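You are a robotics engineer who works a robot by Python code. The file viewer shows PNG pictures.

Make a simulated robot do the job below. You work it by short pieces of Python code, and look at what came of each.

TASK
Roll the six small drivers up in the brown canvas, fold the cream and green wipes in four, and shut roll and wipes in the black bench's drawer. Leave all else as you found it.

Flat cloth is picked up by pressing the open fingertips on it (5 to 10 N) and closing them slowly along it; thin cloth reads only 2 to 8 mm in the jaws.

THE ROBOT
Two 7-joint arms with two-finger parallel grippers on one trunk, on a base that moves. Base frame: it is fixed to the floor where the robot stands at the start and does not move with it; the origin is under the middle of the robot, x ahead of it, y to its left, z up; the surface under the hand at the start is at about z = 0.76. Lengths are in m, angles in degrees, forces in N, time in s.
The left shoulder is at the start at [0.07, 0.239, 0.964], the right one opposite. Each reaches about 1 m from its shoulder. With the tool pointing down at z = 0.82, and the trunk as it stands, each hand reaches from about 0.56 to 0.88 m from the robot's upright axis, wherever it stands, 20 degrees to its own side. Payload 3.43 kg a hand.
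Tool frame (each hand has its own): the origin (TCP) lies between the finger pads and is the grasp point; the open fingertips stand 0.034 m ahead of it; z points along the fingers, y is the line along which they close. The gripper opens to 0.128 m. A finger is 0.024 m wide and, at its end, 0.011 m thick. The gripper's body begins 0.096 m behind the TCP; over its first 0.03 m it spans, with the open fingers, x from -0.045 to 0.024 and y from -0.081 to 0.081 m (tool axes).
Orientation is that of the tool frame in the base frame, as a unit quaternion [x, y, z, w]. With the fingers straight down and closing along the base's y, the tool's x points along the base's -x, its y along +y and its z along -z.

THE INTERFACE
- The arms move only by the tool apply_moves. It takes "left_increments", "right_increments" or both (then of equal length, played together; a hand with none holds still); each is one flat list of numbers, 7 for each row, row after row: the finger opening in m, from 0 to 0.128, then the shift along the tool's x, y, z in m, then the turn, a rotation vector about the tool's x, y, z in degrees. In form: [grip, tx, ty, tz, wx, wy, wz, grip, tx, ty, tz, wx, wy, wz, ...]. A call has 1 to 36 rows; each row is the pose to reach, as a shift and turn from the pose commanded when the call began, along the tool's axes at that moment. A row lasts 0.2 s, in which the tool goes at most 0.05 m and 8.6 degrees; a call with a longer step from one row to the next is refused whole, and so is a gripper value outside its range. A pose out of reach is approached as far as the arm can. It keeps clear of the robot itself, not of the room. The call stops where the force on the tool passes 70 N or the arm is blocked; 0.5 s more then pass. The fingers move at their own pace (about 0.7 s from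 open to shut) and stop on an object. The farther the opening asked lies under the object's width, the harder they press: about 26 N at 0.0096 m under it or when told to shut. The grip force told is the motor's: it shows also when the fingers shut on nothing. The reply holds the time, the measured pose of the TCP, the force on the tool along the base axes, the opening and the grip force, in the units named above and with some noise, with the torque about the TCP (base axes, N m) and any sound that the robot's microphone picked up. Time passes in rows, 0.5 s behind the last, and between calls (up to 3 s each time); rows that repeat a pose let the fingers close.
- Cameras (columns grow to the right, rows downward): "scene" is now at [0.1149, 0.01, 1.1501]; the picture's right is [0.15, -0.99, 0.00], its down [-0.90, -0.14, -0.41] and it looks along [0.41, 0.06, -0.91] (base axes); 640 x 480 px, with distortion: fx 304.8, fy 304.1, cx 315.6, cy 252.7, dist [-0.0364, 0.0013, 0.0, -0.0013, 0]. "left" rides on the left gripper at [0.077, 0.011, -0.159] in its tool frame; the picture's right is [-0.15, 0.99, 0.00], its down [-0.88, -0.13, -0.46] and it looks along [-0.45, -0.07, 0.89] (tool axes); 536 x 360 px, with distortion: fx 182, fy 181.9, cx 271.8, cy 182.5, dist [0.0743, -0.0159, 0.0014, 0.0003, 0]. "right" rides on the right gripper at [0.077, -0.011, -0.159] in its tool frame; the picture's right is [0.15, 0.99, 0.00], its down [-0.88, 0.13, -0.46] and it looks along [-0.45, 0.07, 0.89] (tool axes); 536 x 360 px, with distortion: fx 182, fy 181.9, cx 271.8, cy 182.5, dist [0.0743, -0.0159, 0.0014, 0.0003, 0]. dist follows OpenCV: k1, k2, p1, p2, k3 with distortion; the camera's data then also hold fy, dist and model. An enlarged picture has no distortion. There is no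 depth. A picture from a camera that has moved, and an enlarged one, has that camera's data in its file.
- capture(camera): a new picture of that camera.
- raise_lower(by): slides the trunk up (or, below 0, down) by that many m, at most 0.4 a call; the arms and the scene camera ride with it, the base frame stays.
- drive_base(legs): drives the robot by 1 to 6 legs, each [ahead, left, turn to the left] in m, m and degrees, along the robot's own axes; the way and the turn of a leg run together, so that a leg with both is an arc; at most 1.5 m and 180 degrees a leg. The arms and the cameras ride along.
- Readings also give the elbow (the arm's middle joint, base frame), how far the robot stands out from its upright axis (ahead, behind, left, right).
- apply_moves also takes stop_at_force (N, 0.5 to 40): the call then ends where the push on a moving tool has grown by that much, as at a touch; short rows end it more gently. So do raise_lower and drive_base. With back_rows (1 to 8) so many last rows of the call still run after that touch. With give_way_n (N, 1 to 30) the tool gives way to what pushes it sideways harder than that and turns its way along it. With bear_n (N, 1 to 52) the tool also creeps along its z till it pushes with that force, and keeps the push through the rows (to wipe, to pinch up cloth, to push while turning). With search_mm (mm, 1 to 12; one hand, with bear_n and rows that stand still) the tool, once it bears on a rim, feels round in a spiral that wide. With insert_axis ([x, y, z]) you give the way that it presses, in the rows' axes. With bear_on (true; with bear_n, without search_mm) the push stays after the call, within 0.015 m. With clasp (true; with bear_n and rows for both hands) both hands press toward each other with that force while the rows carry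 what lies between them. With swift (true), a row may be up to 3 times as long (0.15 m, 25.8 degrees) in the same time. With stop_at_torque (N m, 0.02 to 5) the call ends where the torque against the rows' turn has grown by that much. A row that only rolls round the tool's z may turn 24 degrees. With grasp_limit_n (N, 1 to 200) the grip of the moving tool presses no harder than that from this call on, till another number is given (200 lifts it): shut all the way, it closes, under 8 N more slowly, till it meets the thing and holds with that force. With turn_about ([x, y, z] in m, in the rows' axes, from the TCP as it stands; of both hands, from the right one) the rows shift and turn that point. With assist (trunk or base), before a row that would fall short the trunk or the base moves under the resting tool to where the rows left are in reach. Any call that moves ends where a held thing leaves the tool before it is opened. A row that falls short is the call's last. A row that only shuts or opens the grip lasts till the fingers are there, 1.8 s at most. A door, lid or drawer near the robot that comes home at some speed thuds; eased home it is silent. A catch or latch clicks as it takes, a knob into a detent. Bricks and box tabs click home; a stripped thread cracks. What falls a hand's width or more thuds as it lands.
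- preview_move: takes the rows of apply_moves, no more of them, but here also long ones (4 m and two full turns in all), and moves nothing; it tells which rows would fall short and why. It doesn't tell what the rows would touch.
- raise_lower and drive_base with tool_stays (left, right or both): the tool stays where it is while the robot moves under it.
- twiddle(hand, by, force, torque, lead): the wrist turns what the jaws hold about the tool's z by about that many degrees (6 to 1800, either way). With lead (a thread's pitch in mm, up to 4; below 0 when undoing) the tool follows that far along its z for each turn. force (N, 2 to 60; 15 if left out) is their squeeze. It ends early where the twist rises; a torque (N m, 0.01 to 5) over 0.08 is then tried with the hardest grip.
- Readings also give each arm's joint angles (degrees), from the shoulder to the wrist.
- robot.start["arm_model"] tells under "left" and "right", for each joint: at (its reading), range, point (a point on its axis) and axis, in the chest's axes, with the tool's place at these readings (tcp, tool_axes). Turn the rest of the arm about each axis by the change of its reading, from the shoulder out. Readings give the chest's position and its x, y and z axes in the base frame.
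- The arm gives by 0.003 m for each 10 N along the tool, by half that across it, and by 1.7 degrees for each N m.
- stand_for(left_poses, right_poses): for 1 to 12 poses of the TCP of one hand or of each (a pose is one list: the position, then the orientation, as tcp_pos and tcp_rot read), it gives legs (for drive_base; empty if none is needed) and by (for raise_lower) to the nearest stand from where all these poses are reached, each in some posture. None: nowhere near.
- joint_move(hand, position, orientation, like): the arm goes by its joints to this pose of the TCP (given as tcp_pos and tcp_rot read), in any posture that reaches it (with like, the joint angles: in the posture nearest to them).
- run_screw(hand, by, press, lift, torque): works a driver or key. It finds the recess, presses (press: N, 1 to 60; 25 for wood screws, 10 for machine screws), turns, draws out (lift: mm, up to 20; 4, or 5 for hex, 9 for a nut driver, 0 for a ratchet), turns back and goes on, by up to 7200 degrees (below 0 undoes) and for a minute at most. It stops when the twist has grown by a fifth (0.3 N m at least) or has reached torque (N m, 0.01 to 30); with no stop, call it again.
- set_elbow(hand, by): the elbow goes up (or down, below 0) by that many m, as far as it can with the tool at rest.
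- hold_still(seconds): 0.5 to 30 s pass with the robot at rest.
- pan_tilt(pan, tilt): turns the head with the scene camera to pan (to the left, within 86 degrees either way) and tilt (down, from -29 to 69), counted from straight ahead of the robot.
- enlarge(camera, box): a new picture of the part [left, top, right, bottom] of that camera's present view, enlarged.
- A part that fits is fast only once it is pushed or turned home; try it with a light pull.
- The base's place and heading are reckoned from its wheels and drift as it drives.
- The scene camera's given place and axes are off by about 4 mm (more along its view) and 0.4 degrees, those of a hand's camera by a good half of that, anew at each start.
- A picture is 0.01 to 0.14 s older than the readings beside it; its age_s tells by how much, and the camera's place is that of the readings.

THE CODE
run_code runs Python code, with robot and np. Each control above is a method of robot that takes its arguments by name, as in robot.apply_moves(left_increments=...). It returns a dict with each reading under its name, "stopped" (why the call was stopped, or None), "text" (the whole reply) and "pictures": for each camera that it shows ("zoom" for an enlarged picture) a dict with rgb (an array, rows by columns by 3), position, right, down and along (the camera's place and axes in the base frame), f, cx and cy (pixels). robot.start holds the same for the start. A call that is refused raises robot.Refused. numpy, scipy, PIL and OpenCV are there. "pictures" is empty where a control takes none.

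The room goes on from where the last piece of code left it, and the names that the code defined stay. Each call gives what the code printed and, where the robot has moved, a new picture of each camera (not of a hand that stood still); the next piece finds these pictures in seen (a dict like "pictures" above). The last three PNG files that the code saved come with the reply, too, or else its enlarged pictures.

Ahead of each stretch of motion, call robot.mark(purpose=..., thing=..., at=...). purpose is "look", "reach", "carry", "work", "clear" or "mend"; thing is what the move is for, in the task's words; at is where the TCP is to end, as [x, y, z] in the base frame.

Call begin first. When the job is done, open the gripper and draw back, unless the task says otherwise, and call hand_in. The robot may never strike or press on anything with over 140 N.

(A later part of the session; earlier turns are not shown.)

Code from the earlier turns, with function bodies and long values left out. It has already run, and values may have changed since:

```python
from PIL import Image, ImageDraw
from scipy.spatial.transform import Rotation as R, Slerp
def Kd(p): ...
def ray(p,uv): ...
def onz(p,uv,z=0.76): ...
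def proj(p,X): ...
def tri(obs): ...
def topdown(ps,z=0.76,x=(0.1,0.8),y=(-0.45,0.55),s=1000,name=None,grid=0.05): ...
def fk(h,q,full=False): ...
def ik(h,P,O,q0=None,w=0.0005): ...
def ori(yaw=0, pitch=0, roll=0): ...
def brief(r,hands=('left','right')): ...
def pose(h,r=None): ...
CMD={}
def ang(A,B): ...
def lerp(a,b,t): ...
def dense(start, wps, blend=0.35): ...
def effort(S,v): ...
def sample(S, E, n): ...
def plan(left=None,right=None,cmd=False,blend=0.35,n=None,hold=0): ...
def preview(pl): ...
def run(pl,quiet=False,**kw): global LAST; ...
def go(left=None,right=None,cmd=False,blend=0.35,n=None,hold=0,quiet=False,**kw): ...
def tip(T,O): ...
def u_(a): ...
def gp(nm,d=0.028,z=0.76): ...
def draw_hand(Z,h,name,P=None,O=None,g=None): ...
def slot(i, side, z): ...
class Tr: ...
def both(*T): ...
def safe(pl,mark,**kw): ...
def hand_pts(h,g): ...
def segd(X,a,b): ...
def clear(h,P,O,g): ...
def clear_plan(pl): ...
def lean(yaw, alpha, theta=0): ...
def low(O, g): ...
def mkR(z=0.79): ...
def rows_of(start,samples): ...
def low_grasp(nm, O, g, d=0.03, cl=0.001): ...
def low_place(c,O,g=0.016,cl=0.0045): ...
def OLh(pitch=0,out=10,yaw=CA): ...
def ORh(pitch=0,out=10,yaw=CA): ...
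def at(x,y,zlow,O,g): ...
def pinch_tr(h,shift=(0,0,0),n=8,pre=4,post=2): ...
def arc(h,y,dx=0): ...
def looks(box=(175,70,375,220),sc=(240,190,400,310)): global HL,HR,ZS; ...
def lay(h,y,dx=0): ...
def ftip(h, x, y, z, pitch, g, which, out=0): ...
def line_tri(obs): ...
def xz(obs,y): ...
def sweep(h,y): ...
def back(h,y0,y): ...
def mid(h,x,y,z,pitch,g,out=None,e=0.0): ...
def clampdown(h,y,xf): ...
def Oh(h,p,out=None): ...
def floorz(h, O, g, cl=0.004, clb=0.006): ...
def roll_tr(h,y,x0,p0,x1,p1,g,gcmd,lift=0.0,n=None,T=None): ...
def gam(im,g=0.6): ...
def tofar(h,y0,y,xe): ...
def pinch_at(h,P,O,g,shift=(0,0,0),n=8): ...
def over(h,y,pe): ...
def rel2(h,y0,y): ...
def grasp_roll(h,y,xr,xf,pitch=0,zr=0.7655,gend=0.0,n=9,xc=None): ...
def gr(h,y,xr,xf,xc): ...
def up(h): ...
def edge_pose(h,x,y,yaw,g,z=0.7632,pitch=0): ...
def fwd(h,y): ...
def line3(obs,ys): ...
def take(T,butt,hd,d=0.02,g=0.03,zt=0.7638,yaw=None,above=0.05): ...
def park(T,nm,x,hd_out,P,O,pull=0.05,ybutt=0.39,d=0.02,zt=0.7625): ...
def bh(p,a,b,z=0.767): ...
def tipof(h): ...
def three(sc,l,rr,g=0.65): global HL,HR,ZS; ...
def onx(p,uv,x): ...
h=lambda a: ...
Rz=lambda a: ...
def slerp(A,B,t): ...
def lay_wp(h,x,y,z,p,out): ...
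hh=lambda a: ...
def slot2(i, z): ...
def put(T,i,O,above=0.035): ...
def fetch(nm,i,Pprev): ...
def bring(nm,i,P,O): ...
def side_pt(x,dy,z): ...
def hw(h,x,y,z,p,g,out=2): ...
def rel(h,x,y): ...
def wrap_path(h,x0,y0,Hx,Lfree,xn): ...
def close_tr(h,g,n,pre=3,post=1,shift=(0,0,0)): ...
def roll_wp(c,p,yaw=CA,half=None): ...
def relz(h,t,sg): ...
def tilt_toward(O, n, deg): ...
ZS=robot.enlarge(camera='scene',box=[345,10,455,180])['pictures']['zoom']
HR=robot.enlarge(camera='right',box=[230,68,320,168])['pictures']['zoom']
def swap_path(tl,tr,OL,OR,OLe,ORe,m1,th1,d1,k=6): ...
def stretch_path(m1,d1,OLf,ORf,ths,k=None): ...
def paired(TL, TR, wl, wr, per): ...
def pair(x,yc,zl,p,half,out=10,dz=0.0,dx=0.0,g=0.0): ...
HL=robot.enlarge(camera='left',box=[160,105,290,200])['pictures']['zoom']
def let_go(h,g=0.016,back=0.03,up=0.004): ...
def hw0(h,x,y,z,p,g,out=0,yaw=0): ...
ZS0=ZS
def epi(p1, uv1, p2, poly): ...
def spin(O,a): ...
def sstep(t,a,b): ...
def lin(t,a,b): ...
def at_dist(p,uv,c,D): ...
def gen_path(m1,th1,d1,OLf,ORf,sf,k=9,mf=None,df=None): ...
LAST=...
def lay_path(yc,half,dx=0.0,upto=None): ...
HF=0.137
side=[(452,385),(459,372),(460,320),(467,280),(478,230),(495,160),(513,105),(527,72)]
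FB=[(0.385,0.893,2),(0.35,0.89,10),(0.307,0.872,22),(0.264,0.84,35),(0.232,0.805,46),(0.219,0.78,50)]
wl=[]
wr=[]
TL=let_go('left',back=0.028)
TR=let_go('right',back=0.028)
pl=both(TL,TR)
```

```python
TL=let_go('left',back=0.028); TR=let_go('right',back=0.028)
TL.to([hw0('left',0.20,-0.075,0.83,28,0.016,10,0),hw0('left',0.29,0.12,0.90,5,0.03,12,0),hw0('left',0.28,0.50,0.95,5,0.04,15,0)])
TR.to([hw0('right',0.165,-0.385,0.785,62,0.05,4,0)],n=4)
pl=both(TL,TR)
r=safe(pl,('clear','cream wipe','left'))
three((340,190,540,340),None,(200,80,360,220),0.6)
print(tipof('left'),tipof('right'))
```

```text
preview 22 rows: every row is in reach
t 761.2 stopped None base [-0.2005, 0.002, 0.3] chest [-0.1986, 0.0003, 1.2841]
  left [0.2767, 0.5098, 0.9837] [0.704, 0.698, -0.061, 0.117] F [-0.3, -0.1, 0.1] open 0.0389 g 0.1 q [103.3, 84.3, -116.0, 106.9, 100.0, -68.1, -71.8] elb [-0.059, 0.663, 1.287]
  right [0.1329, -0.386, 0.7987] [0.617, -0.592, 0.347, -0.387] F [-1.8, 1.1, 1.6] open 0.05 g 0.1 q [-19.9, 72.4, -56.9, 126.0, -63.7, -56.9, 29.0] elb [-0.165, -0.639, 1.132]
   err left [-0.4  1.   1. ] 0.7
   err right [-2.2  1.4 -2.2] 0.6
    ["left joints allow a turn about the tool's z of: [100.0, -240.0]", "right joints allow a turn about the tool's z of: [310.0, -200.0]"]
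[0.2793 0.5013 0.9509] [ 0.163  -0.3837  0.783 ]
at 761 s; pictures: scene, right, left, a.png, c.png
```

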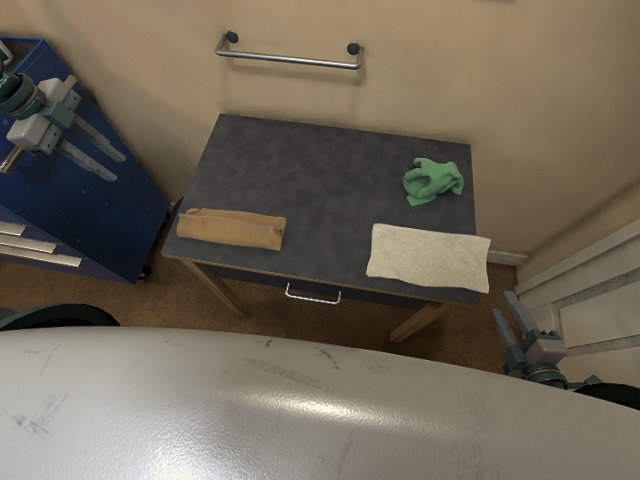

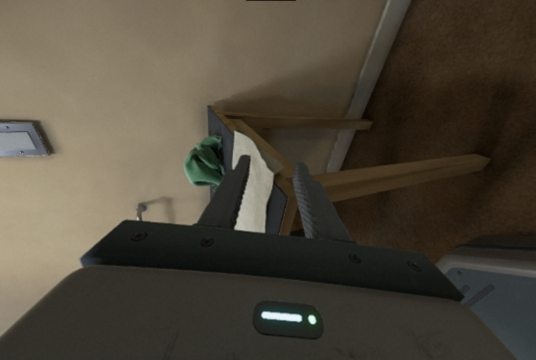

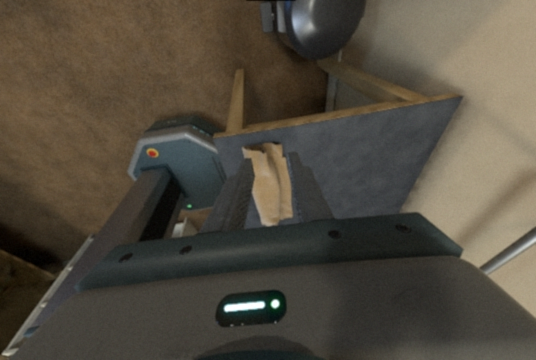

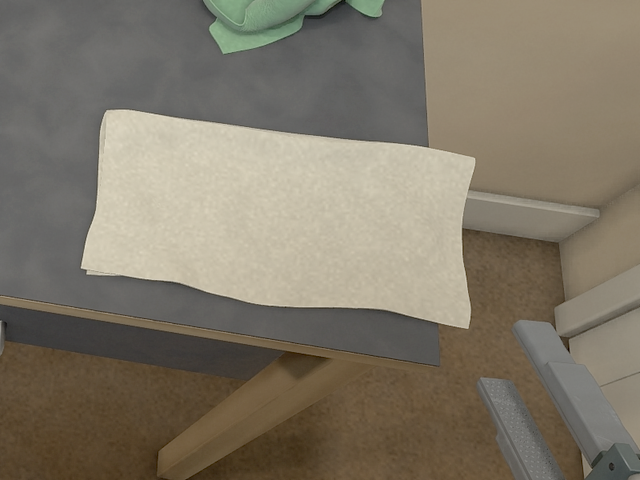

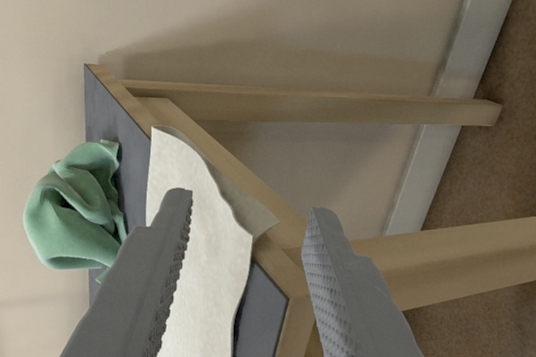

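```python
print('top corner',tri([(ZS,(469,328)),(HR,(252,235))]))
print('closed corner',tri([(ZS,(475,157)),(HR,(153,126))]))
print('bench corner',tri([(ZS,(439,366)),(HR,(289,297))]), onz(HR,[(289,297),(253,259),(84,64),(140,126)],0.76).round(4))
d=ray(HR,[(280,221)])[0]; p0=HR['position']
for x in (0.19,0.195,0.2,0.205): print((p0+d*(x-p0[0])/d[0]).round(4))
for uv in [(235,220),(215,180),(195,152)]: print(uv,epi(HR,uv,ZS,[(469,328),(471,310),(464,270),(463,220),(468,185),(475,157)]))
print('left end',onz(ZS,[(82,268),(86,275),(96,210),(104,112)],0.765).round(4))
print('open edge',onz(ZS,[(180,283),(260,305),(380,310),(439,322)],0.764).round(4))
print('fold',onz(ZS,[(130,110),(250,129),(400,144)],0.77).round(4))
HRb=HR; ZSb=ZS
three((455,225,505,310),None,(255,140,305,210),0.5)
```

```text
top corner (array([ 0.1821, -0.3663,  0.7704]), array([0.0039, 0.0039]))
closed corner (array([ 0.3286, -0.3769,  0.7774]), array([0.0051, 0.0051]))
bench corner (array([ 0.1517, -0.3471,  0.7618]), array([0.0031, 0.0031])) [[ 0.1498 -0.3454  0.76  ]
 [ 0.1875 -0.3441  0.76  ]
 [ 0.6624 -0.3494  0.76  ]
 [ 0.4072 -0.3488  0.76  ]]
[ 0.19   -0.3647  0.7458]
[ 0.195  -0.3618  0.7423]
[ 0.2    -0.359   0.7387]
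[ 0.205  -0.3561  0.7352]
(235, 220) [array([ 0.1887, -0.3684,  0.774 ])]
(215, 180) [array([ 0.2316, -0.3718,  0.7669])]
(195, 152) [array([ 0.2697, -0.3747,  0.7646])]
left end [[ 0.1902 -0.073   0.765 ]
 [ 0.1848 -0.0766  0.765 ]
 [ 0.2422 -0.0799  0.765 ]
 [ 0.3349 -0.0791  0.765 ]]
open edge [[ 0.1901 -0.1506  0.764 ]
 [ 0.1816 -0.2131  0.764 ]
 [ 0.192  -0.3056  0.764 ]
 [ 0.1893 -0.3503  0.764 ]]
fold [[ 0.3373 -0.1002  0.77  ]
 [ 0.3347 -0.2013  0.77  ]
 [ 0.3398 -0.3254  0.77  ]]
at 761 s; pictures: a.png, c.png
```

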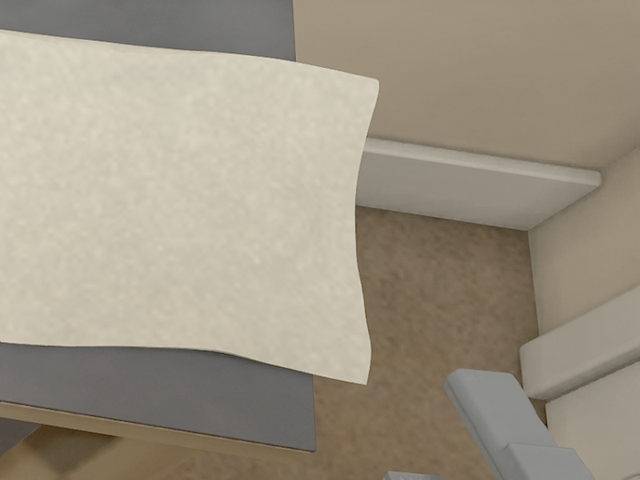

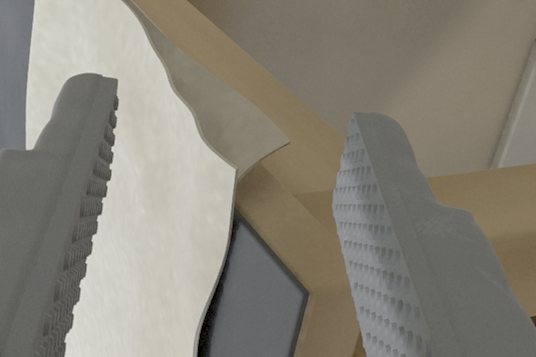

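```python
def Obar(roll,pitch=90,yaw=-0.8): return Rz(yaw)@R.from_euler('y',90-pitch,degrees=True).as_matrix()@R.from_euler('x',roll,degrees=True).as_matrix()@ORh(90,0,0)
def bar(y,z,roll,g=0.0,x=0.27,pitch=90,sp=1.0):
    O=Obar(roll,pitch); return (tip((x,y,z),O),O,g,sp)
print(Obar(0).round(2),Obar(-90).round(2),Obar(0,80).round(2),sep='\n')
KP=[bar(-0.362,0.75,0),bar(-0.25,0.89,-70),bar(-0.10,1.055,-90),bar(0.03,1.015,-115),bar(0.17,0.886,-100),bar(-0.04,0.787,-30,pitch=82)]
ps=[[*map(float,k[0]),*map(float,R.from_matrix(k[1]).as_quat())] for k in KP]
r=robot.stand_for(right_poses=ps); print(r['text'])
```

```text
[[-0.01 -0.    1.  ]
 [-1.    0.   -0.01]
 [-0.   -1.   -0.  ]]
[[-0.   -0.01  1.  ]
 [-0.   -1.   -0.01]
 [ 1.   -0.   -0.  ]]
[[-0.01 -0.17  0.98]
 [-1.    0.   -0.01]
 [-0.   -0.98 -0.17]]
legs: [[-0.075, 0.0, 0.0]]
by: 0.0
at 761 s; pictures: scene
```

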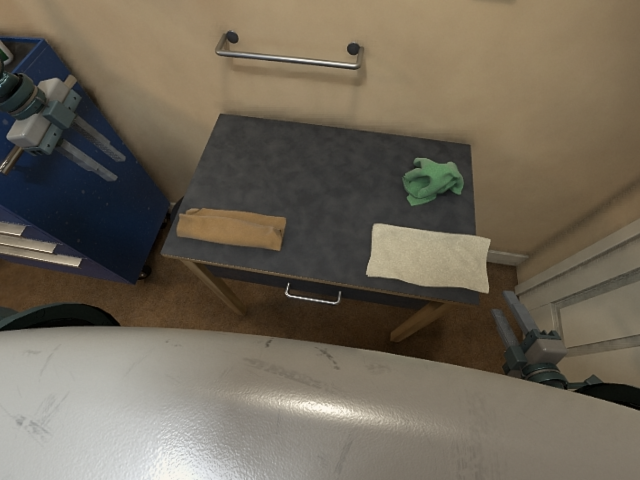

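```python
PEEL=[(-0.357,0.80,-20),(-0.31,0.845,-50),(-0.24,0.91,-72),(-0.165,0.985,-85),(-0.11,1.055,-90)]
DRAG=[(-0.035,1.043,-105),(0.03,1.015,-115),(0.09,0.975,-115),(0.14,0.93,-108),(0.168,0.886,-98)]
BACK=[(0.135,0.893,-90),(0.095,0.89,-78),(0.05,0.872,-62),(0.005,0.84,-48),(-0.028,0.808,-36),(-0.04,0.788,-28)]
def test_bar(dxb,dyb=0,dzb=0,path=None):
    T=Tr('right',cmd=True); off=np.array([dxb,dyb,dzb])
    P,O,g=T.st
    W_=[(P+off,O,g),bar(-0.362,0.75,0,0.05,0.15),bar(-0.362,0.75,0,0.05)]+[bar(*w) for w in (path or PEEL+DRAG+BACK)]
    W_=[W_[0]]+[(w[0]+off,w[1],w[2]) for w in W_[1:]]
    r=robot.preview_move(right_increments=rows_of(T.st,W_)); print(dxb,dyb,dzb,r['text'])
for d in (0.1,0.15,0.2,0.25): test_bar(d)
```

```text
0.1 0 0 every row is in reach
0.15 0 0 every row is in reach
0.2 0 0 every row is in reach
0.25 0 0 every row is in reach
at 761 s; pictures: scene
```

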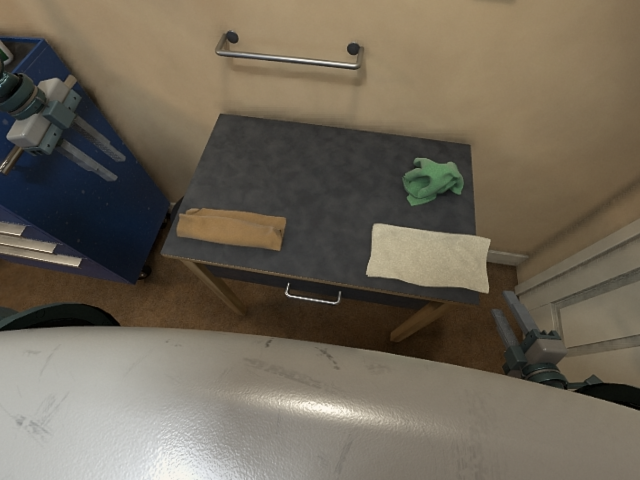

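```python
def sync(r):
    global LAST
    LAST={**LAST,**r}
    for h in ('left','right'): CMD[h]=pose(h)
robot.mark(purpose='reach',thing='cream wipe, overhanging end',at=[0.236,-0.362,0.752])
r=robot.drive_base(legs=[[-0.12,0,0]],tool_stays='right'); sync(r); brief(LAST)
T=Tr('right'); T.to([bar(-0.364,0.756,0,0.062,0.15)],n=5)
pl=both(T); r=safe(pl,('reach','cream wipe, overhanging end','right'))
print(tipof('right'))
three((400,160,560,300),None,(220,110,320,230),0.55)
```

```text
t 764.3 stopped None base [-0.3183, 0.0014, 0.2] chest [-0.3169, 0.0001, 1.2841]
  left [0.1581, 0.5095, 0.9831] [0.704, 0.698, -0.062, 0.116] F [-0.5, -0.2, 0.3] open 0.0389 g 0.1 q [103.3, 84.3, -116.0, 106.9, 100.0, -68.1, -71.8] elb [-0.179, 0.663, 1.287]
  right [0.1343, -0.3862, 0.7983] [0.617, -0.592, 0.347, -0.387] F [-2.4, 1.5, 1.6] open 0.05 g 0.2 q [-5.4, 67.6, -52.6, 120.2, -45.5, -45.8, 17.5] elb [-0.246, -0.626, 1.096]
preview 5 rows: every row is in reach
t 765.8 stopped None base [-0.3183, 0.0014, 0.2] chest [-0.3179, 0.0006, 1.2842]
  right [0.1154, -0.3632, 0.7565] [-0.496, 0.504, -0.503, 0.496] F [-3.6, 2.3, 1.0] open 0.0605 g 0.1 q [-11.9, 48.7, -51.0, 98.0, -93.6, -60.2, 44.3] elb [-0.291, -0.545, 0.985]
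   err right [-0.6  0.3  0.5] 0.1
    ["right joints allow a turn about the tool's z of: [120.0, -220.0]"]
[ 0.1494 -0.3637  0.7565]
at 766 s; pictures: scene, right, left, a.png, c.png
```

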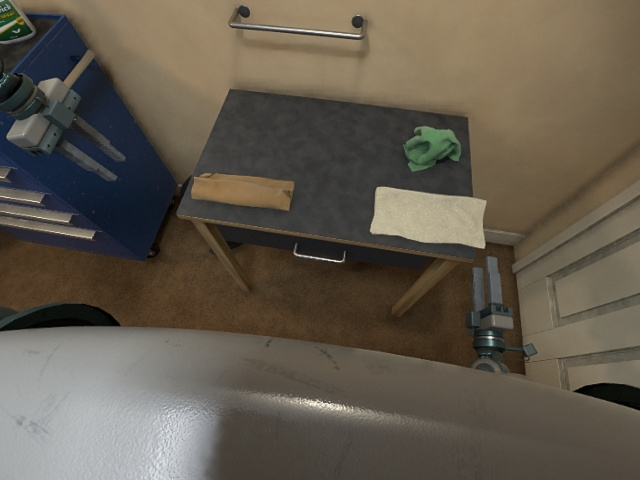

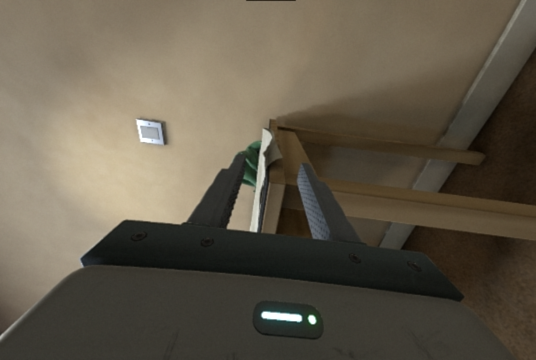

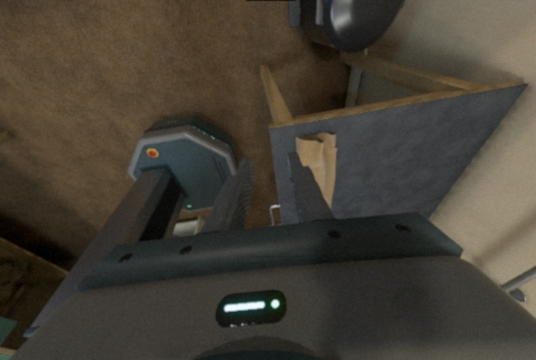

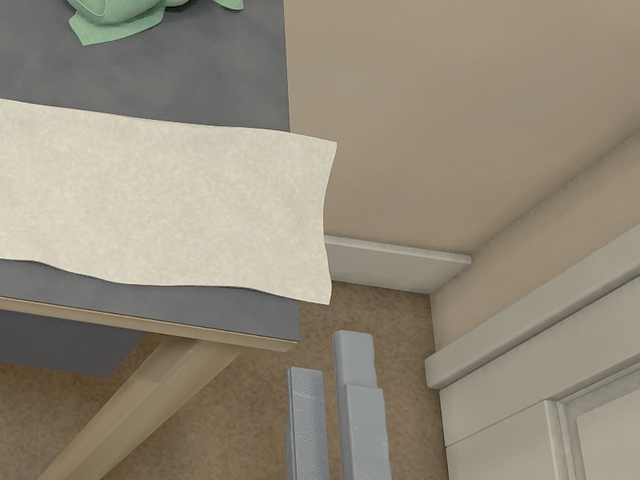

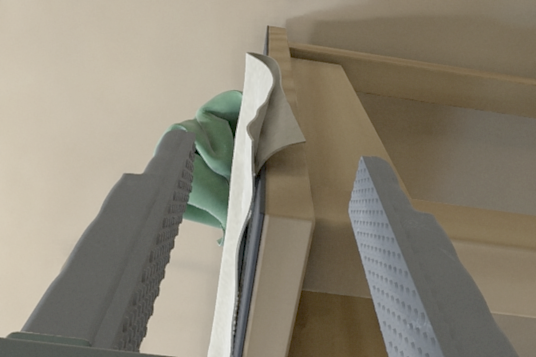

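```python
print('lower pad tip',onz(ZS,[(290,367),(323,371)],0.7262).round(4),' true y',-0.3637+0.012,-0.3637-0.012)
print('bench',onz(ZS,[(299,342),(290,130),(284,5)],0.76).round(4))
print('cloth',onz(ZS,[(330,304),(324,230),(337,143)],0.768).round(4))
print('corner',tri([(ZS,(299,342)),(HR,(265,215))]))
print('top corner',tri([(ZS,(330,304)),(HR,(254,141))]))
print('bottom corner',tri([(HRb,(280,221)),(HR,(305,141))]))
```

```text
lower pad tip [[ 0.1503 -0.3576  0.7262]
 [ 0.1509 -0.3832  0.7262]]  true y -0.3517 -0.37570000000000003
bench [[ 0.156  -0.3489  0.76  ]
 [ 0.3532 -0.3534  0.76  ]
 [ 0.4899 -0.356   0.76  ]]
cloth [[ 0.188  -0.3703  0.768 ]
 [ 0.2538 -0.3705  0.768 ]
 [ 0.3398 -0.387   0.768 ]]
corner (array([ 0.1535, -0.3447,  0.7584]), array([0.0049, 0.0049]))
top corner (array([ 0.1853, -0.3648,  0.7668]), array([0.0057, 0.0057]))
bottom corner (array([ 0.1988, -0.3593,  0.7397]), array([0.0004, 0.0004]))
at 766 s; pictures: none, as the robot has not moved
```

```python
T=Tr('right',cmd=True); T.to([bar(-0.3598,0.756,0,0.062,0.19),bar(-0.3608,0.756,0,0.062,0.27,sp=0.6)],n=7)
pl=both(T); r=safe(pl,('reach','cream wipe, overhanging end','right'))
print(tipof('right'))
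three((440,170,540,290),None,(220,110,320,230),0.55)
```

```text
preview 7 rows: every row is in reach
t 767.6 stopped None base [-0.3183, 0.0014, 0.2] chest [-0.3173, 0.0006, 1.2847]
  right [0.2349, -0.3602, 0.7563] [0.496, -0.504, 0.504, -0.496] F [-3.9, 2.4, 1.4] open 0.0605 g 0.1 q [1.1, 43.8, -50.2, 89.1, -88.8, -50.3, 43.7] elb [-0.221, -0.518, 0.959]
   err right [-1.1  0.1  0.3] 0.1
    ["right joints allow a turn about the tool's z of: [120.0, -210.0]"]
[ 0.2689 -0.3607  0.7563]
at 768 s; pictures: scene, right, a.png, c.png
```

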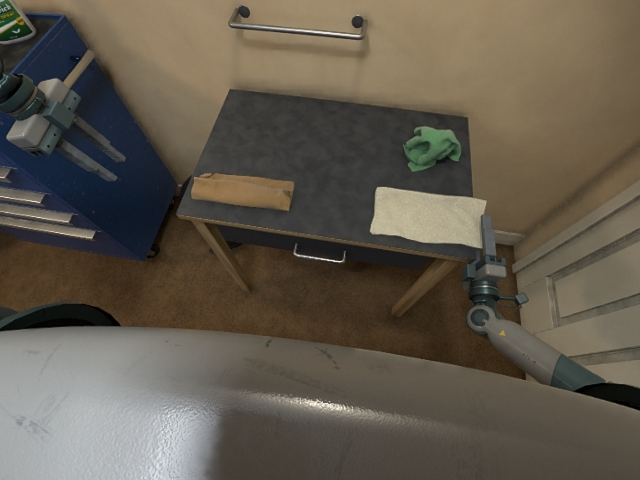

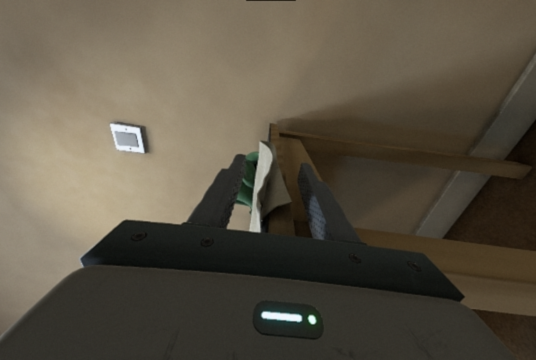

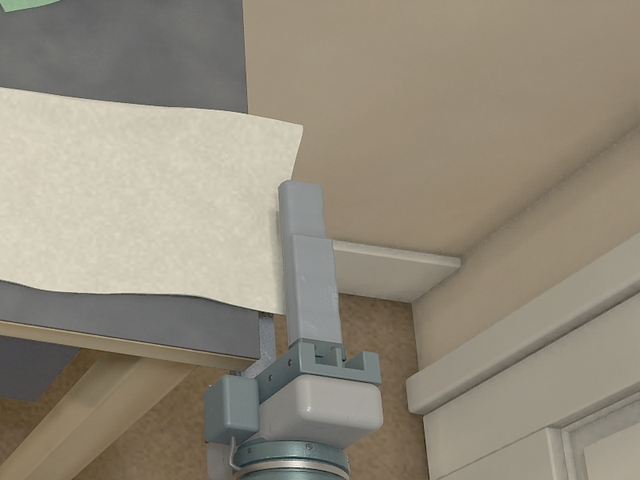

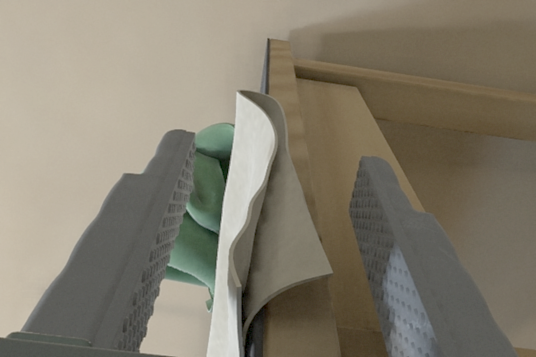

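```python
T=Tr('right',cmd=True); T.to([bar(-0.3615,0.7585,0,0.036),bar(-0.3635,0.762,0,0.016),bar(-0.363,0.7635,0,0.0)],n=8).wait(1)
pl=both(T); r=safe(pl,('reach','cream wipe, overhanging end','right'))
print(tipof('right'))
three((440,170,540,290),None,(230,120,310,235),0.55)
```

```text
preview 9 rows: every row is in reach
t 770.0 stopped None base [-0.3183, 0.0014, 0.2] chest [-0.3174, 0.0006, 1.2847]
  right [0.2354, -0.3623, 0.7644] [0.497, -0.503, 0.505, -0.496] F [-4.0, 2.5, 1.3] open 0.003 g 26.2 q [0.9, 44.5, -49.7, 90.5, -87.9, -50.0, 42.6] elb [-0.222, -0.522, 0.963]
   err right [-0.6  0.2  0.9] 0.2
    ["right joints allow a turn about the tool's z of: [130.0, -210.0]"]
[ 0.2694 -0.3628  0.7644]
at 770 s; pictures: scene, right, a.png, c.png
```

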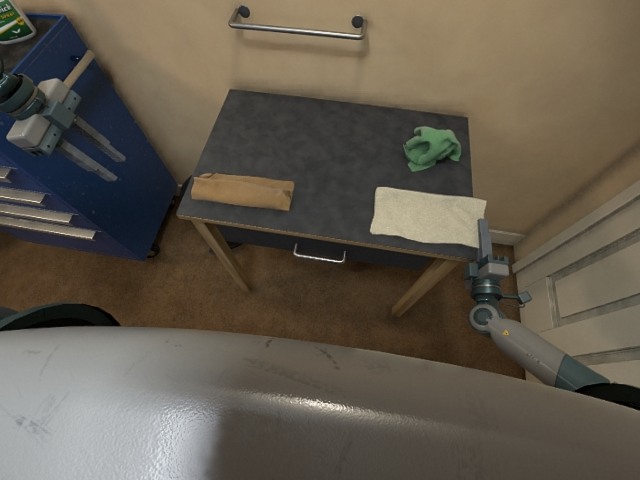

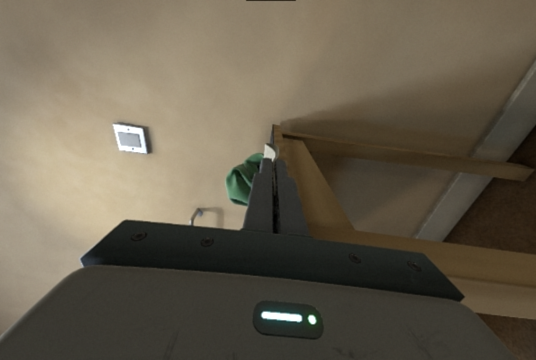

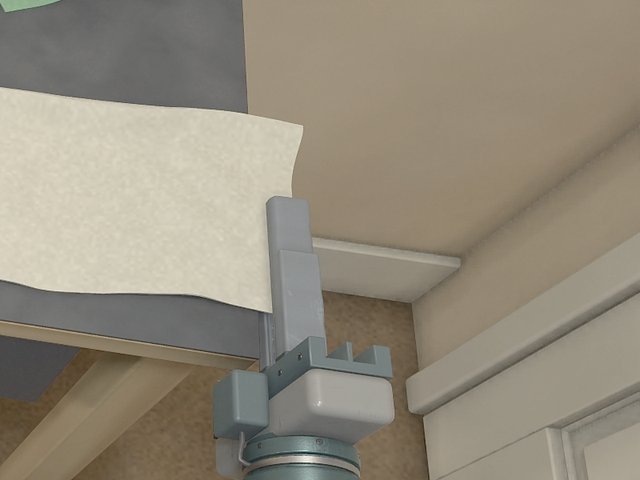

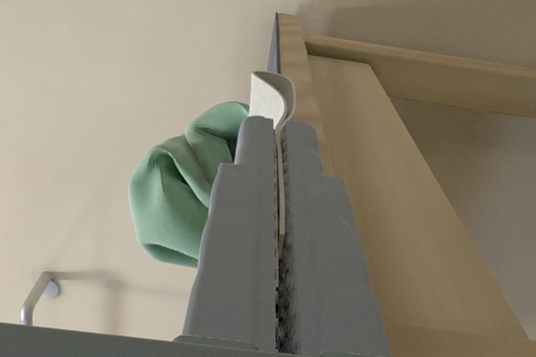

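```python
T=Tr('right',cmd=True); T.to([bar(*w,sp=0.7) for w in PEEL[:-1]]+[bar(-0.105,1.058,-90,sp=0.6)])
pl=both(T); r=safe(pl,('work','cream wipe, second fold','right'))
print(tipof('right'))
three((320,120,480,280),None,(150,120,390,360),0.6)
```

```text
preview 21 rows: every row is in reach
t 774.7 stopped None base [-0.3183, 0.0014, 0.2] chest [-0.3169, 0.0016, 1.2839]
  right [0.2354, -0.1045, 1.0578] [0.707, -0.002, 0.707, 0.005] F [-2.4, 2.5, 3.4] open 0.003 g 26.1 q [23.0, 26.6, -61.6, 135.5, -47.9, -81.0, -118.1] elb [-0.08, -0.405, 0.926]
   err right [-0.6  0.  -0.2] 0.3
    ["right joints allow a turn about the tool's z of: [170.0, -90.0]"]
[ 0.2694 -0.1048  1.0578]
at 775 s; pictures: scene, right, a.png, c.png
```

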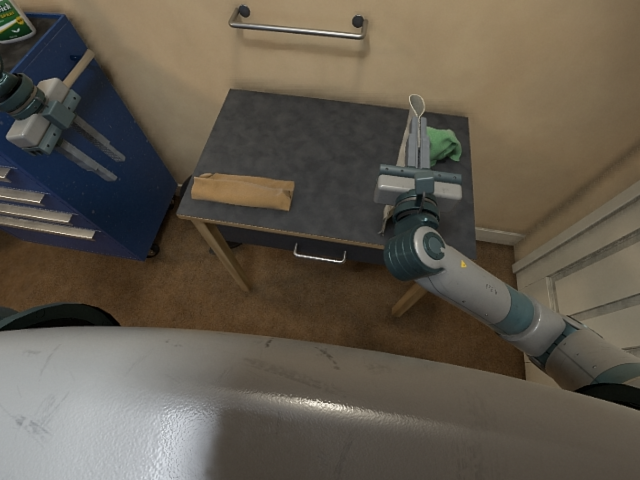

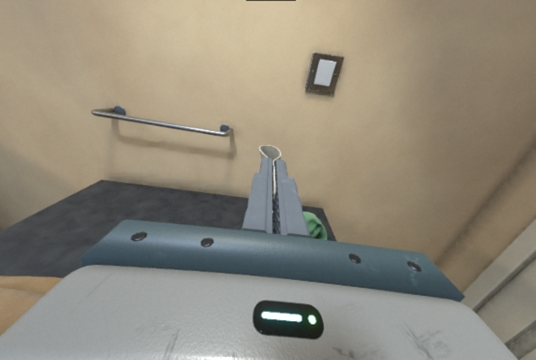

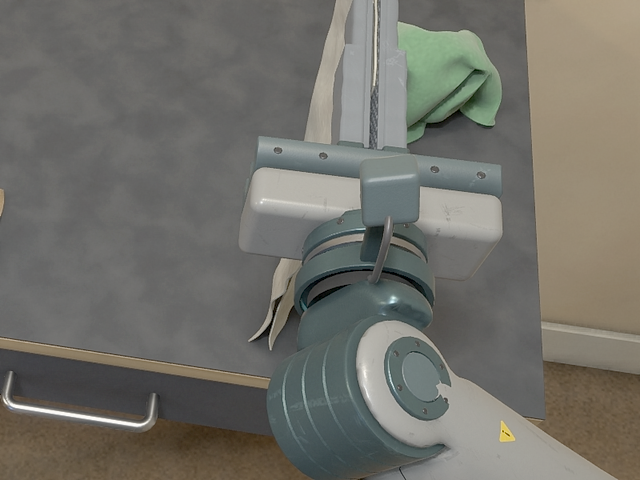

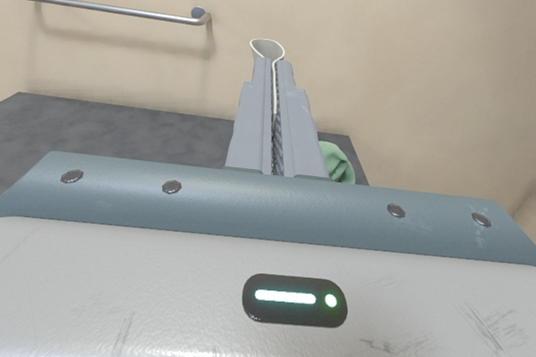

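```python
DRAG=[(-0.10,1.072,-92),(-0.06,1.058,-100),(-0.01,1.04,-108),(0.045,1.012,-115),(0.10,0.972,-115),(0.147,0.928,-108),(0.175,0.886,-98)]
T=Tr('right',cmd=True); T.to([bar(*w,sp=0.45) for w in DRAG])
pl=both(T); r=safe(pl,('work','cream wipe, second fold','right'))
print(tipof('right'))
three((260,130,420,270),(200,120,400,260),None,0.6)
```

```text
preview 19 rows: every row is in reach
t 782.0 stopped None base [-0.3183, 0.0014, 0.2] chest [-0.3168, 0.0032, 1.2841]
  right [0.2358, 0.1758, 0.8863] [0.707, 0.046, 0.704, 0.055] F [-2.3, 2.8, 3.9] open 0.003 g 26.6 q [24.3, -7.1, -79.9, 81.5, -66.9, -81.1, -100.8] elb [-0.071, -0.154, 0.903]
   err right [-0.2  0.3  0.3] 0.3
    ["right joints allow a turn about the tool's z of: [10.0, -110.0]"]
[0.2698 0.1754 0.8862]
at 782 s; pictures: scene, right, a.png, b.png
```

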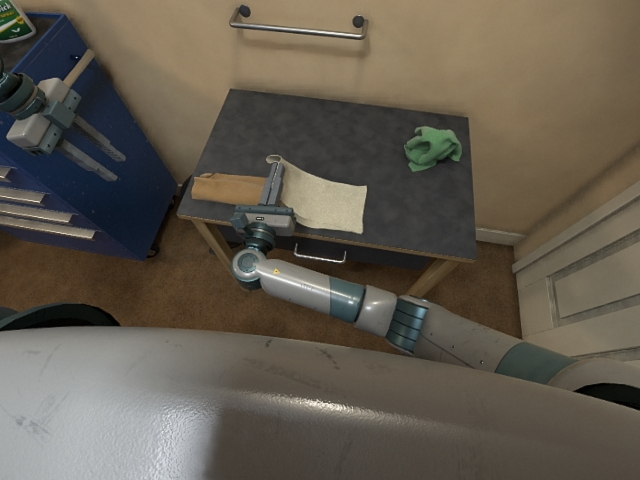

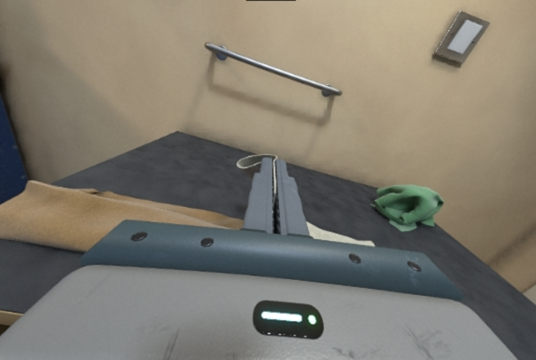

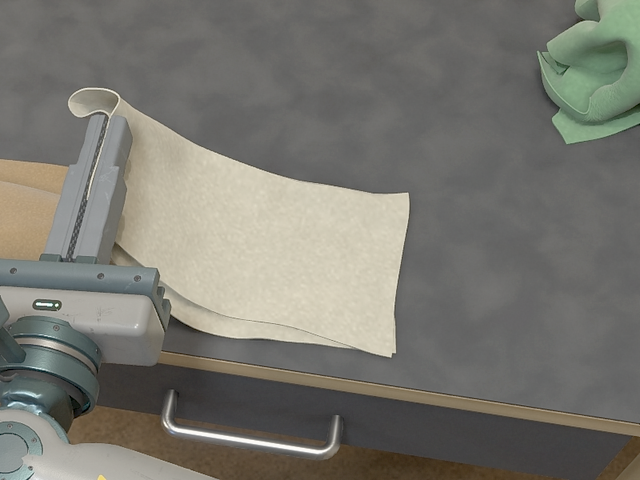

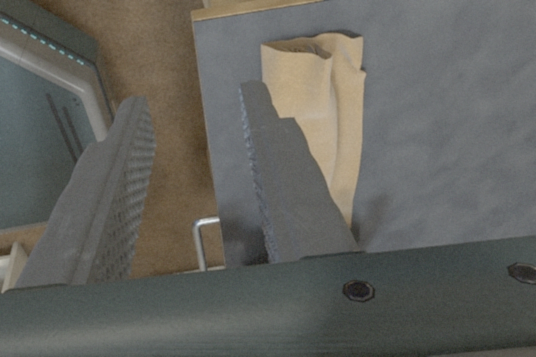

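```python
E=onz(ZS,[(391,356),(396,353),(400,270),(409,193),(230,338),(300,183)],0.764); print(E.round(4))
ye=float(np.mean(E[[0,2,3],1]))+0.003; print(ye)
dy=ye+0.002-(-0.04)
BACK=[(0.14,0.893,-90),(0.097,0.89,-78),(0.05,0.872,-62),(0.005,0.84,-48),(-0.028,0.809,-35),(-0.04,0.79,-22)]
wp=[]
for i,(y,z,ro) in enumerate(BACK):
    t=(i+1)/len(BACK); wp.append(bar(y+dy*t,z,ro,x=0.269,pitch=90-7*t,sp=0.5))
T=Tr('right',cmd=True); T.to(wp)
# clearance of the body to bench front and drawer handle
def bench_clear(pl):
    out={}
    for h,(st,sm) in pl.items():
        m1=m2=9
        for P,O,g in sm:
            p,rr=hand_pts(h,g); X=P+p@O.T
            dxx=np.maximum(0.151-X[:,0],0); dzz=np.maximum(X[:,2]-0.76,0); dyy=np.maximum(-0.346-X[:,1],0)
            m1=min(m1,(np.sqrt(dxx**2+dzz**2+dyy**2)-rr).min())
            m2=min(m2,(np.minimum.reduce([segd(X,(0.12,-0.015,0.70),(0.12,0.115,0.70)),segd(X,(0.12,-0.015,0.70),(0.17,-0.015,0.70))])-0.007-rr).min())
        out[h]=(round(m1,4),round(m2,4))
    return out
pl=both(T); print(bench_clear(pl)); preview(pl)
```

```text
[[ 0.1837 -0.0487  0.764 ]
 [ 0.187  -0.0523  0.764 ]
 [ 0.263  -0.0485  0.764 ]
 [ 0.3397 -0.049   0.764 ]
 [ 0.1798  0.0769  0.764 ]
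 [ 0.3355  0.0423  0.764 ]]
-0.04571900029746523
{'right': (np.float64(0.0125), np.float64(0.0252))}
preview 21 rows: every row is in reach
at 782 s; pictures: scene
```

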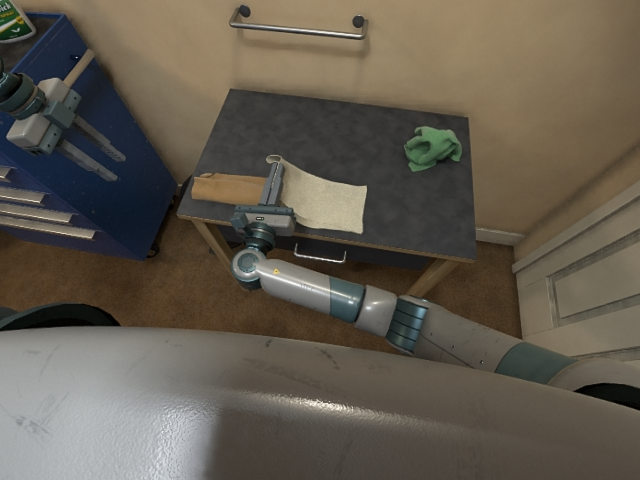

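```python
r=safe(pl,('work','cream wipe, second fold','right'))
print(tipof('right'))
three((270,150,410,270),None,(190,110,370,250),0.6)
```

```text
preview 21 rows: every row is in reach
t 786.7 stopped None base [-0.3183, 0.0014, 0.2] chest [-0.3171, 0.002, 1.2842]
  right [0.2353, -0.044, 0.7943] [0.619, -0.422, 0.552, -0.366] F [-3.0, 2.2, 2.2] open 0.003 g 25.9 q [10.8, 17.2, -64.8, 97.2, -67.1, -64.3, -21.3] elb [-0.157, -0.338, 0.877]
   err right [ 0.  -0.8  0.2] 0.2
    ["right joints allow a turn about the tool's z of: [200.0, -200.0]"]
[ 0.269  -0.0444  0.7901]
at 787 s; pictures: scene, right, a.png, c.png
```

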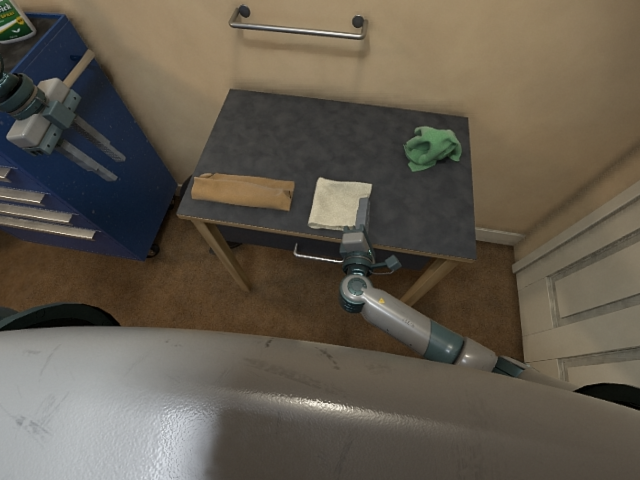

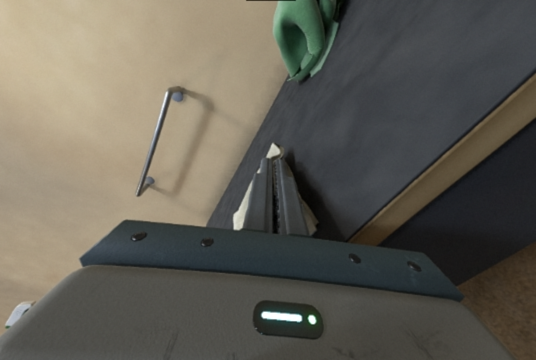

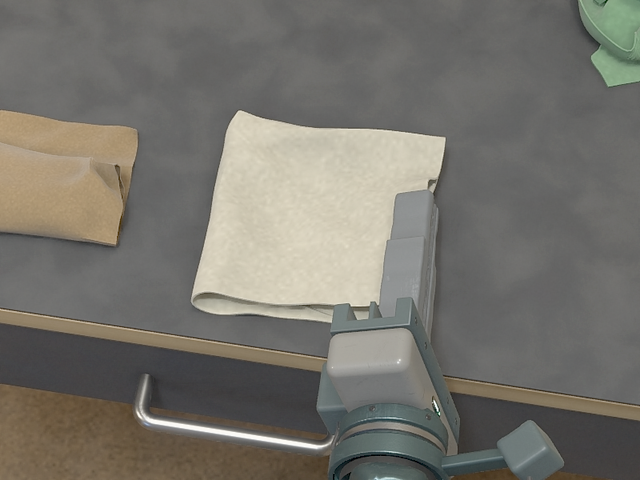

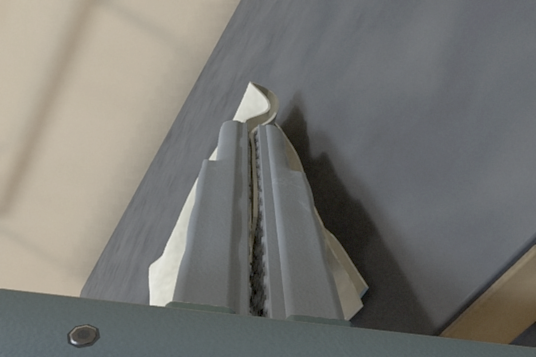

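```python
T=Tr('right',cmd=True)
yb=-0.0437
T.to([bar(yb+0.002,0.796,-24,0.016,0.269,83)],n=2).to([bar(yb-0.008,0.794,-42,0.016,0.269,83,0.5),bar(yb-0.04,0.805,-50,0.018,0.269,83,0.6)],n=6)
Oh=ORh(35,0,0)
T.to([bar(-0.14,0.845,-25,0.03,0.29,68),(tip((0.385,-0.225,0.87),Oh),Oh,0.046)])
pl=both(T); print(bench_clear(pl)); r=safe(pl,('clear','cream wipe','right'))
print(tipof('right'))
three((290,110,480,250),None,(130,80,350,260),0.6)
```

```text
{'right': (np.float64(0.0105), np.float64(0.0279))}
preview 18 rows: every row is in reach
t 790.8 stopped None base [-0.3183, 0.0014, 0.2] chest [-0.3163, 0.0012, 1.2838]
  right [0.3649, -0.2253, 0.8985] [0.676, -0.673, 0.213, -0.212] F [-0.7, 1.8, 2.1] open 0.0448 g 0.1 q [33.2, 29.1, -36.1, 107.0, 21.8, -87.5, -50.6] elb [-0.017, -0.431, 0.977]
   err right [-0.6 -0.3  0.6] 0.3
    ["right joints allow a turn about the tool's z of: [140.0, -200.0]"]
[ 0.3844 -0.2253  0.8706]
at 791 s; pictures: scene, right, a.png, c.png
```

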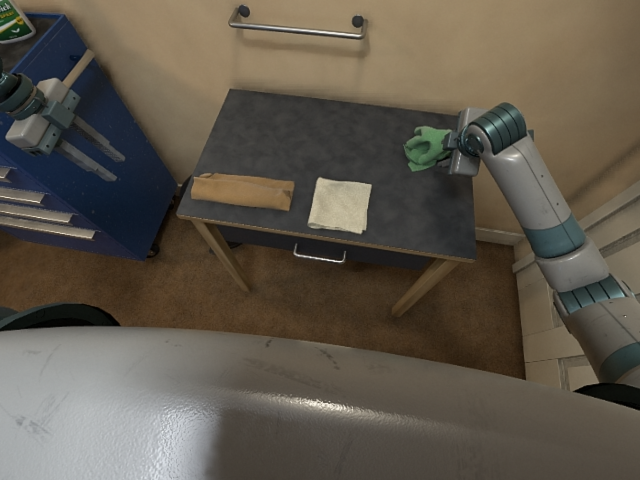

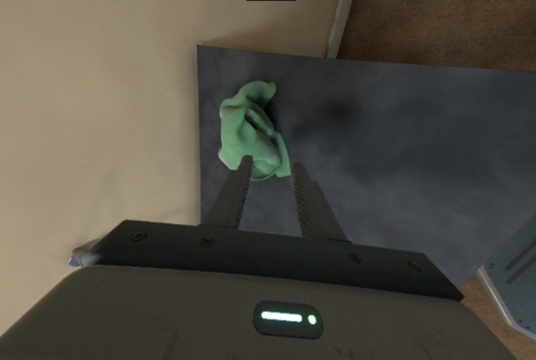

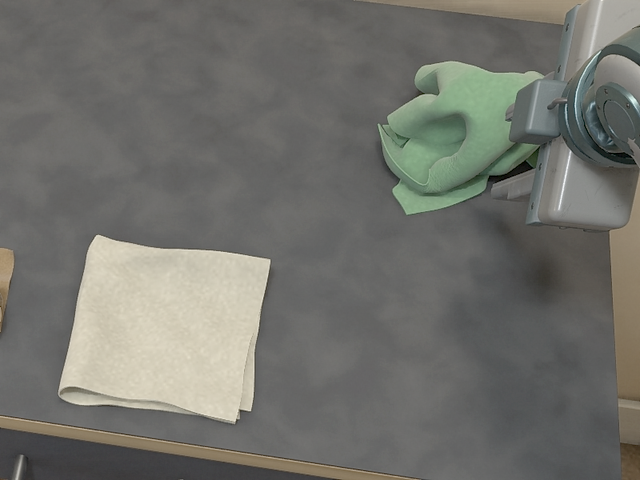

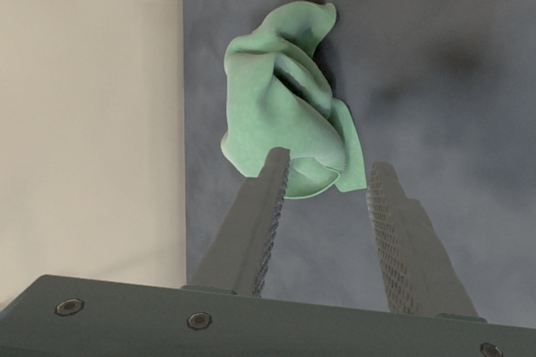

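```python
three((395,120,460,178),None,(205,70,305,190),0.55)
```

```text
at 791 s; pictures: a.png, c.png
```

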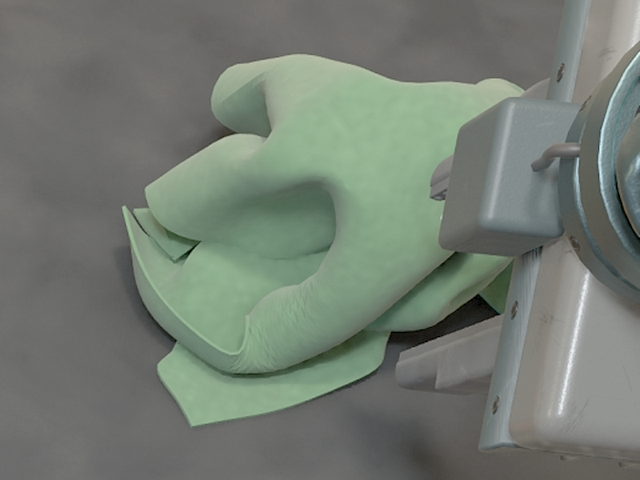

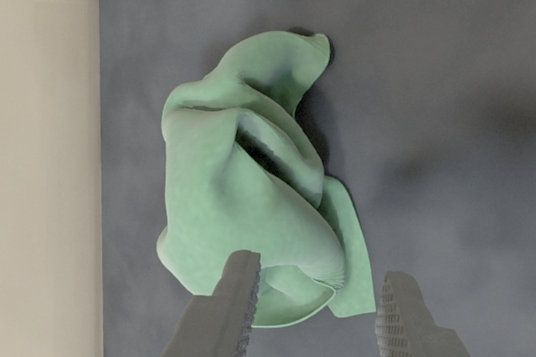

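```python
ZG=ZS; HG=HR
d=ray(ZG,[(124,207)])[0]; p0=ZG['position']
for z in (0.77,0.78,0.79,0.80):
    X=p0+d*(z-p0[2])/d[2]; print(X.round(4),proj(ZS0,X[None]).round(1),proj(ZSb,X[None]).round(1),proj(HG,X[None]).round(0))
rim=[(124,207),(132,245),(150,285),(180,320),(215,345),(240,353),(246,320)]
for uv in [(255,326),(285,325),(310,313),(333,293)]: print(uv,epi(HG,uv,ZG,rim))
Image.fromarray(gam(ZS0['rgb'],0.6)).crop((450,120,610,240)).resize((640,480),Image.BICUBIC).save('a.png')
for pit in (0,10,20):
    O=ORh(pit,0,0); O=R.from_euler('y',-pit,degrees=True).as_matrix()@ORh(0,0,95)
    T=Tr('right',cmd=True); 
    r=robot.preview_move(right_increments=rows_of(T.st,[(tip((0.48,-0.16,0.86),O),O,0.02),(tip((0.48,-0.16,0.765),O),O,0.02)])); print(pit,r['text'])
```

```text
[ 0.5069 -0.1485  0.77  ] [[471.2 168.1]] [[194.9 -41.4]] [[238. 295.]]
[ 0.4968 -0.1462  0.78  ] [[471.1 169. ]] [[194.8 -39.9]] [[239. 307.]]
[ 0.4866 -0.1439  0.79  ] [[471. 170.]] [[194.7 -38.4]] [[240. 320.]]
[ 0.4764 -0.1417  0.8   ] [[471.  170.9]] [[194.6 -36.9]] [[241. 334.]]
(255, 326) [array([ 0.4729, -0.1458,  0.7918])]
(285, 325) [array([ 0.4523, -0.1542,  0.7894])]
(310, 313) [array([ 0.437 , -0.1679,  0.7882])]
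(333, 293) [array([ 0.4224, -0.1868,  0.7915])]
0 right hand would fall short: row 2 (row 2: joint 7 at its end (1 is at the shoulder); short by 0.012 m and 0.0 degrees; the last pose is in reach with the trunk moved by -0.05 m; with assist the robot looks for a place from which the rows are in reach)
10 every row is in reach
20 every row is in reach
at 791 s; pictures: scene, a.png
```

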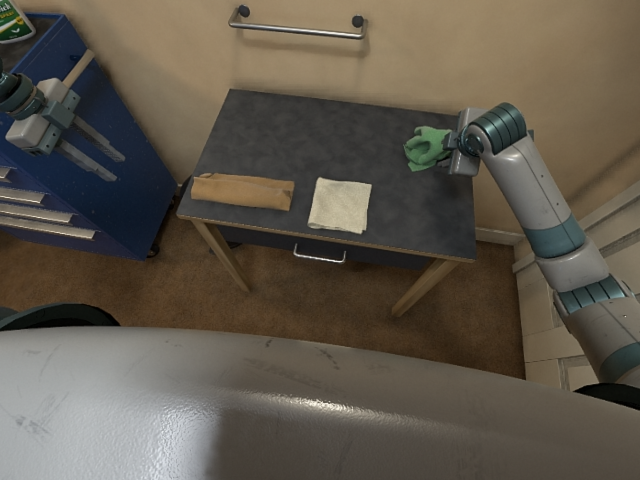

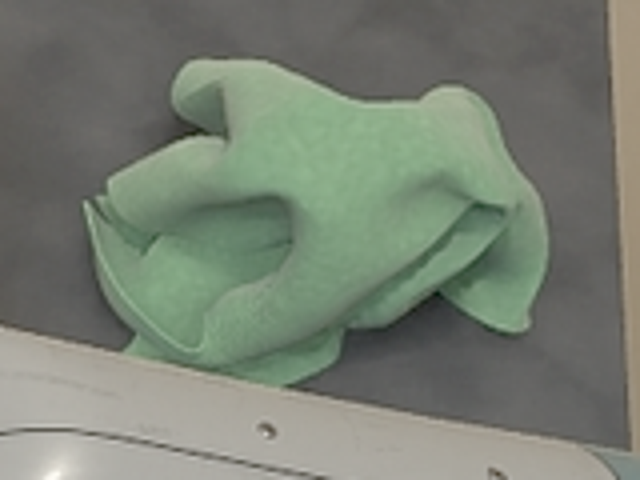

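```python
def Ry(p): return R.from_euler('y',-p,degrees=True).as_matrix()
Og=Ry(10)@ORh(0,0,97)
T=Tr('right',cmd=True); T.to([(tip((0.47,-0.147,0.825),Og),Og,0.022)])
pl=both(T); clear_plan(pl); r=safe(pl,('reach','green wipe, corner','right'))
print(tipof('right'))
three((385,115,450,175),None,(220,100,330,190),0.55)
```

```text
clear right {'wall': 0.1457, 'rail': 0.141, 'table': 0.0625}
preview 14 rows: every row is in reach
t 794.5 stopped None base [-0.3183, 0.0014, 0.2] chest [-0.3152, 0.0018, 1.2838]
  right [0.4643, -0.147, 0.8593] [0.994, 0.061, 0.087, 0.007] F [1.8, -0.4, 2.9] open 0.023 g 0.0 q [63.3, 15.9, -64.2, 58.5, 52.8, -82.5, -149.9] elb [0.132, -0.327, 1.108]
   err right [0.2 0.  0.8] 0.2
    ["right joints allow a turn about the tool's z of: [360.0, -20.0]"]
[ 0.4702 -0.1471  0.8258]
at 795 s; pictures: scene, right, a.png, c.png
```

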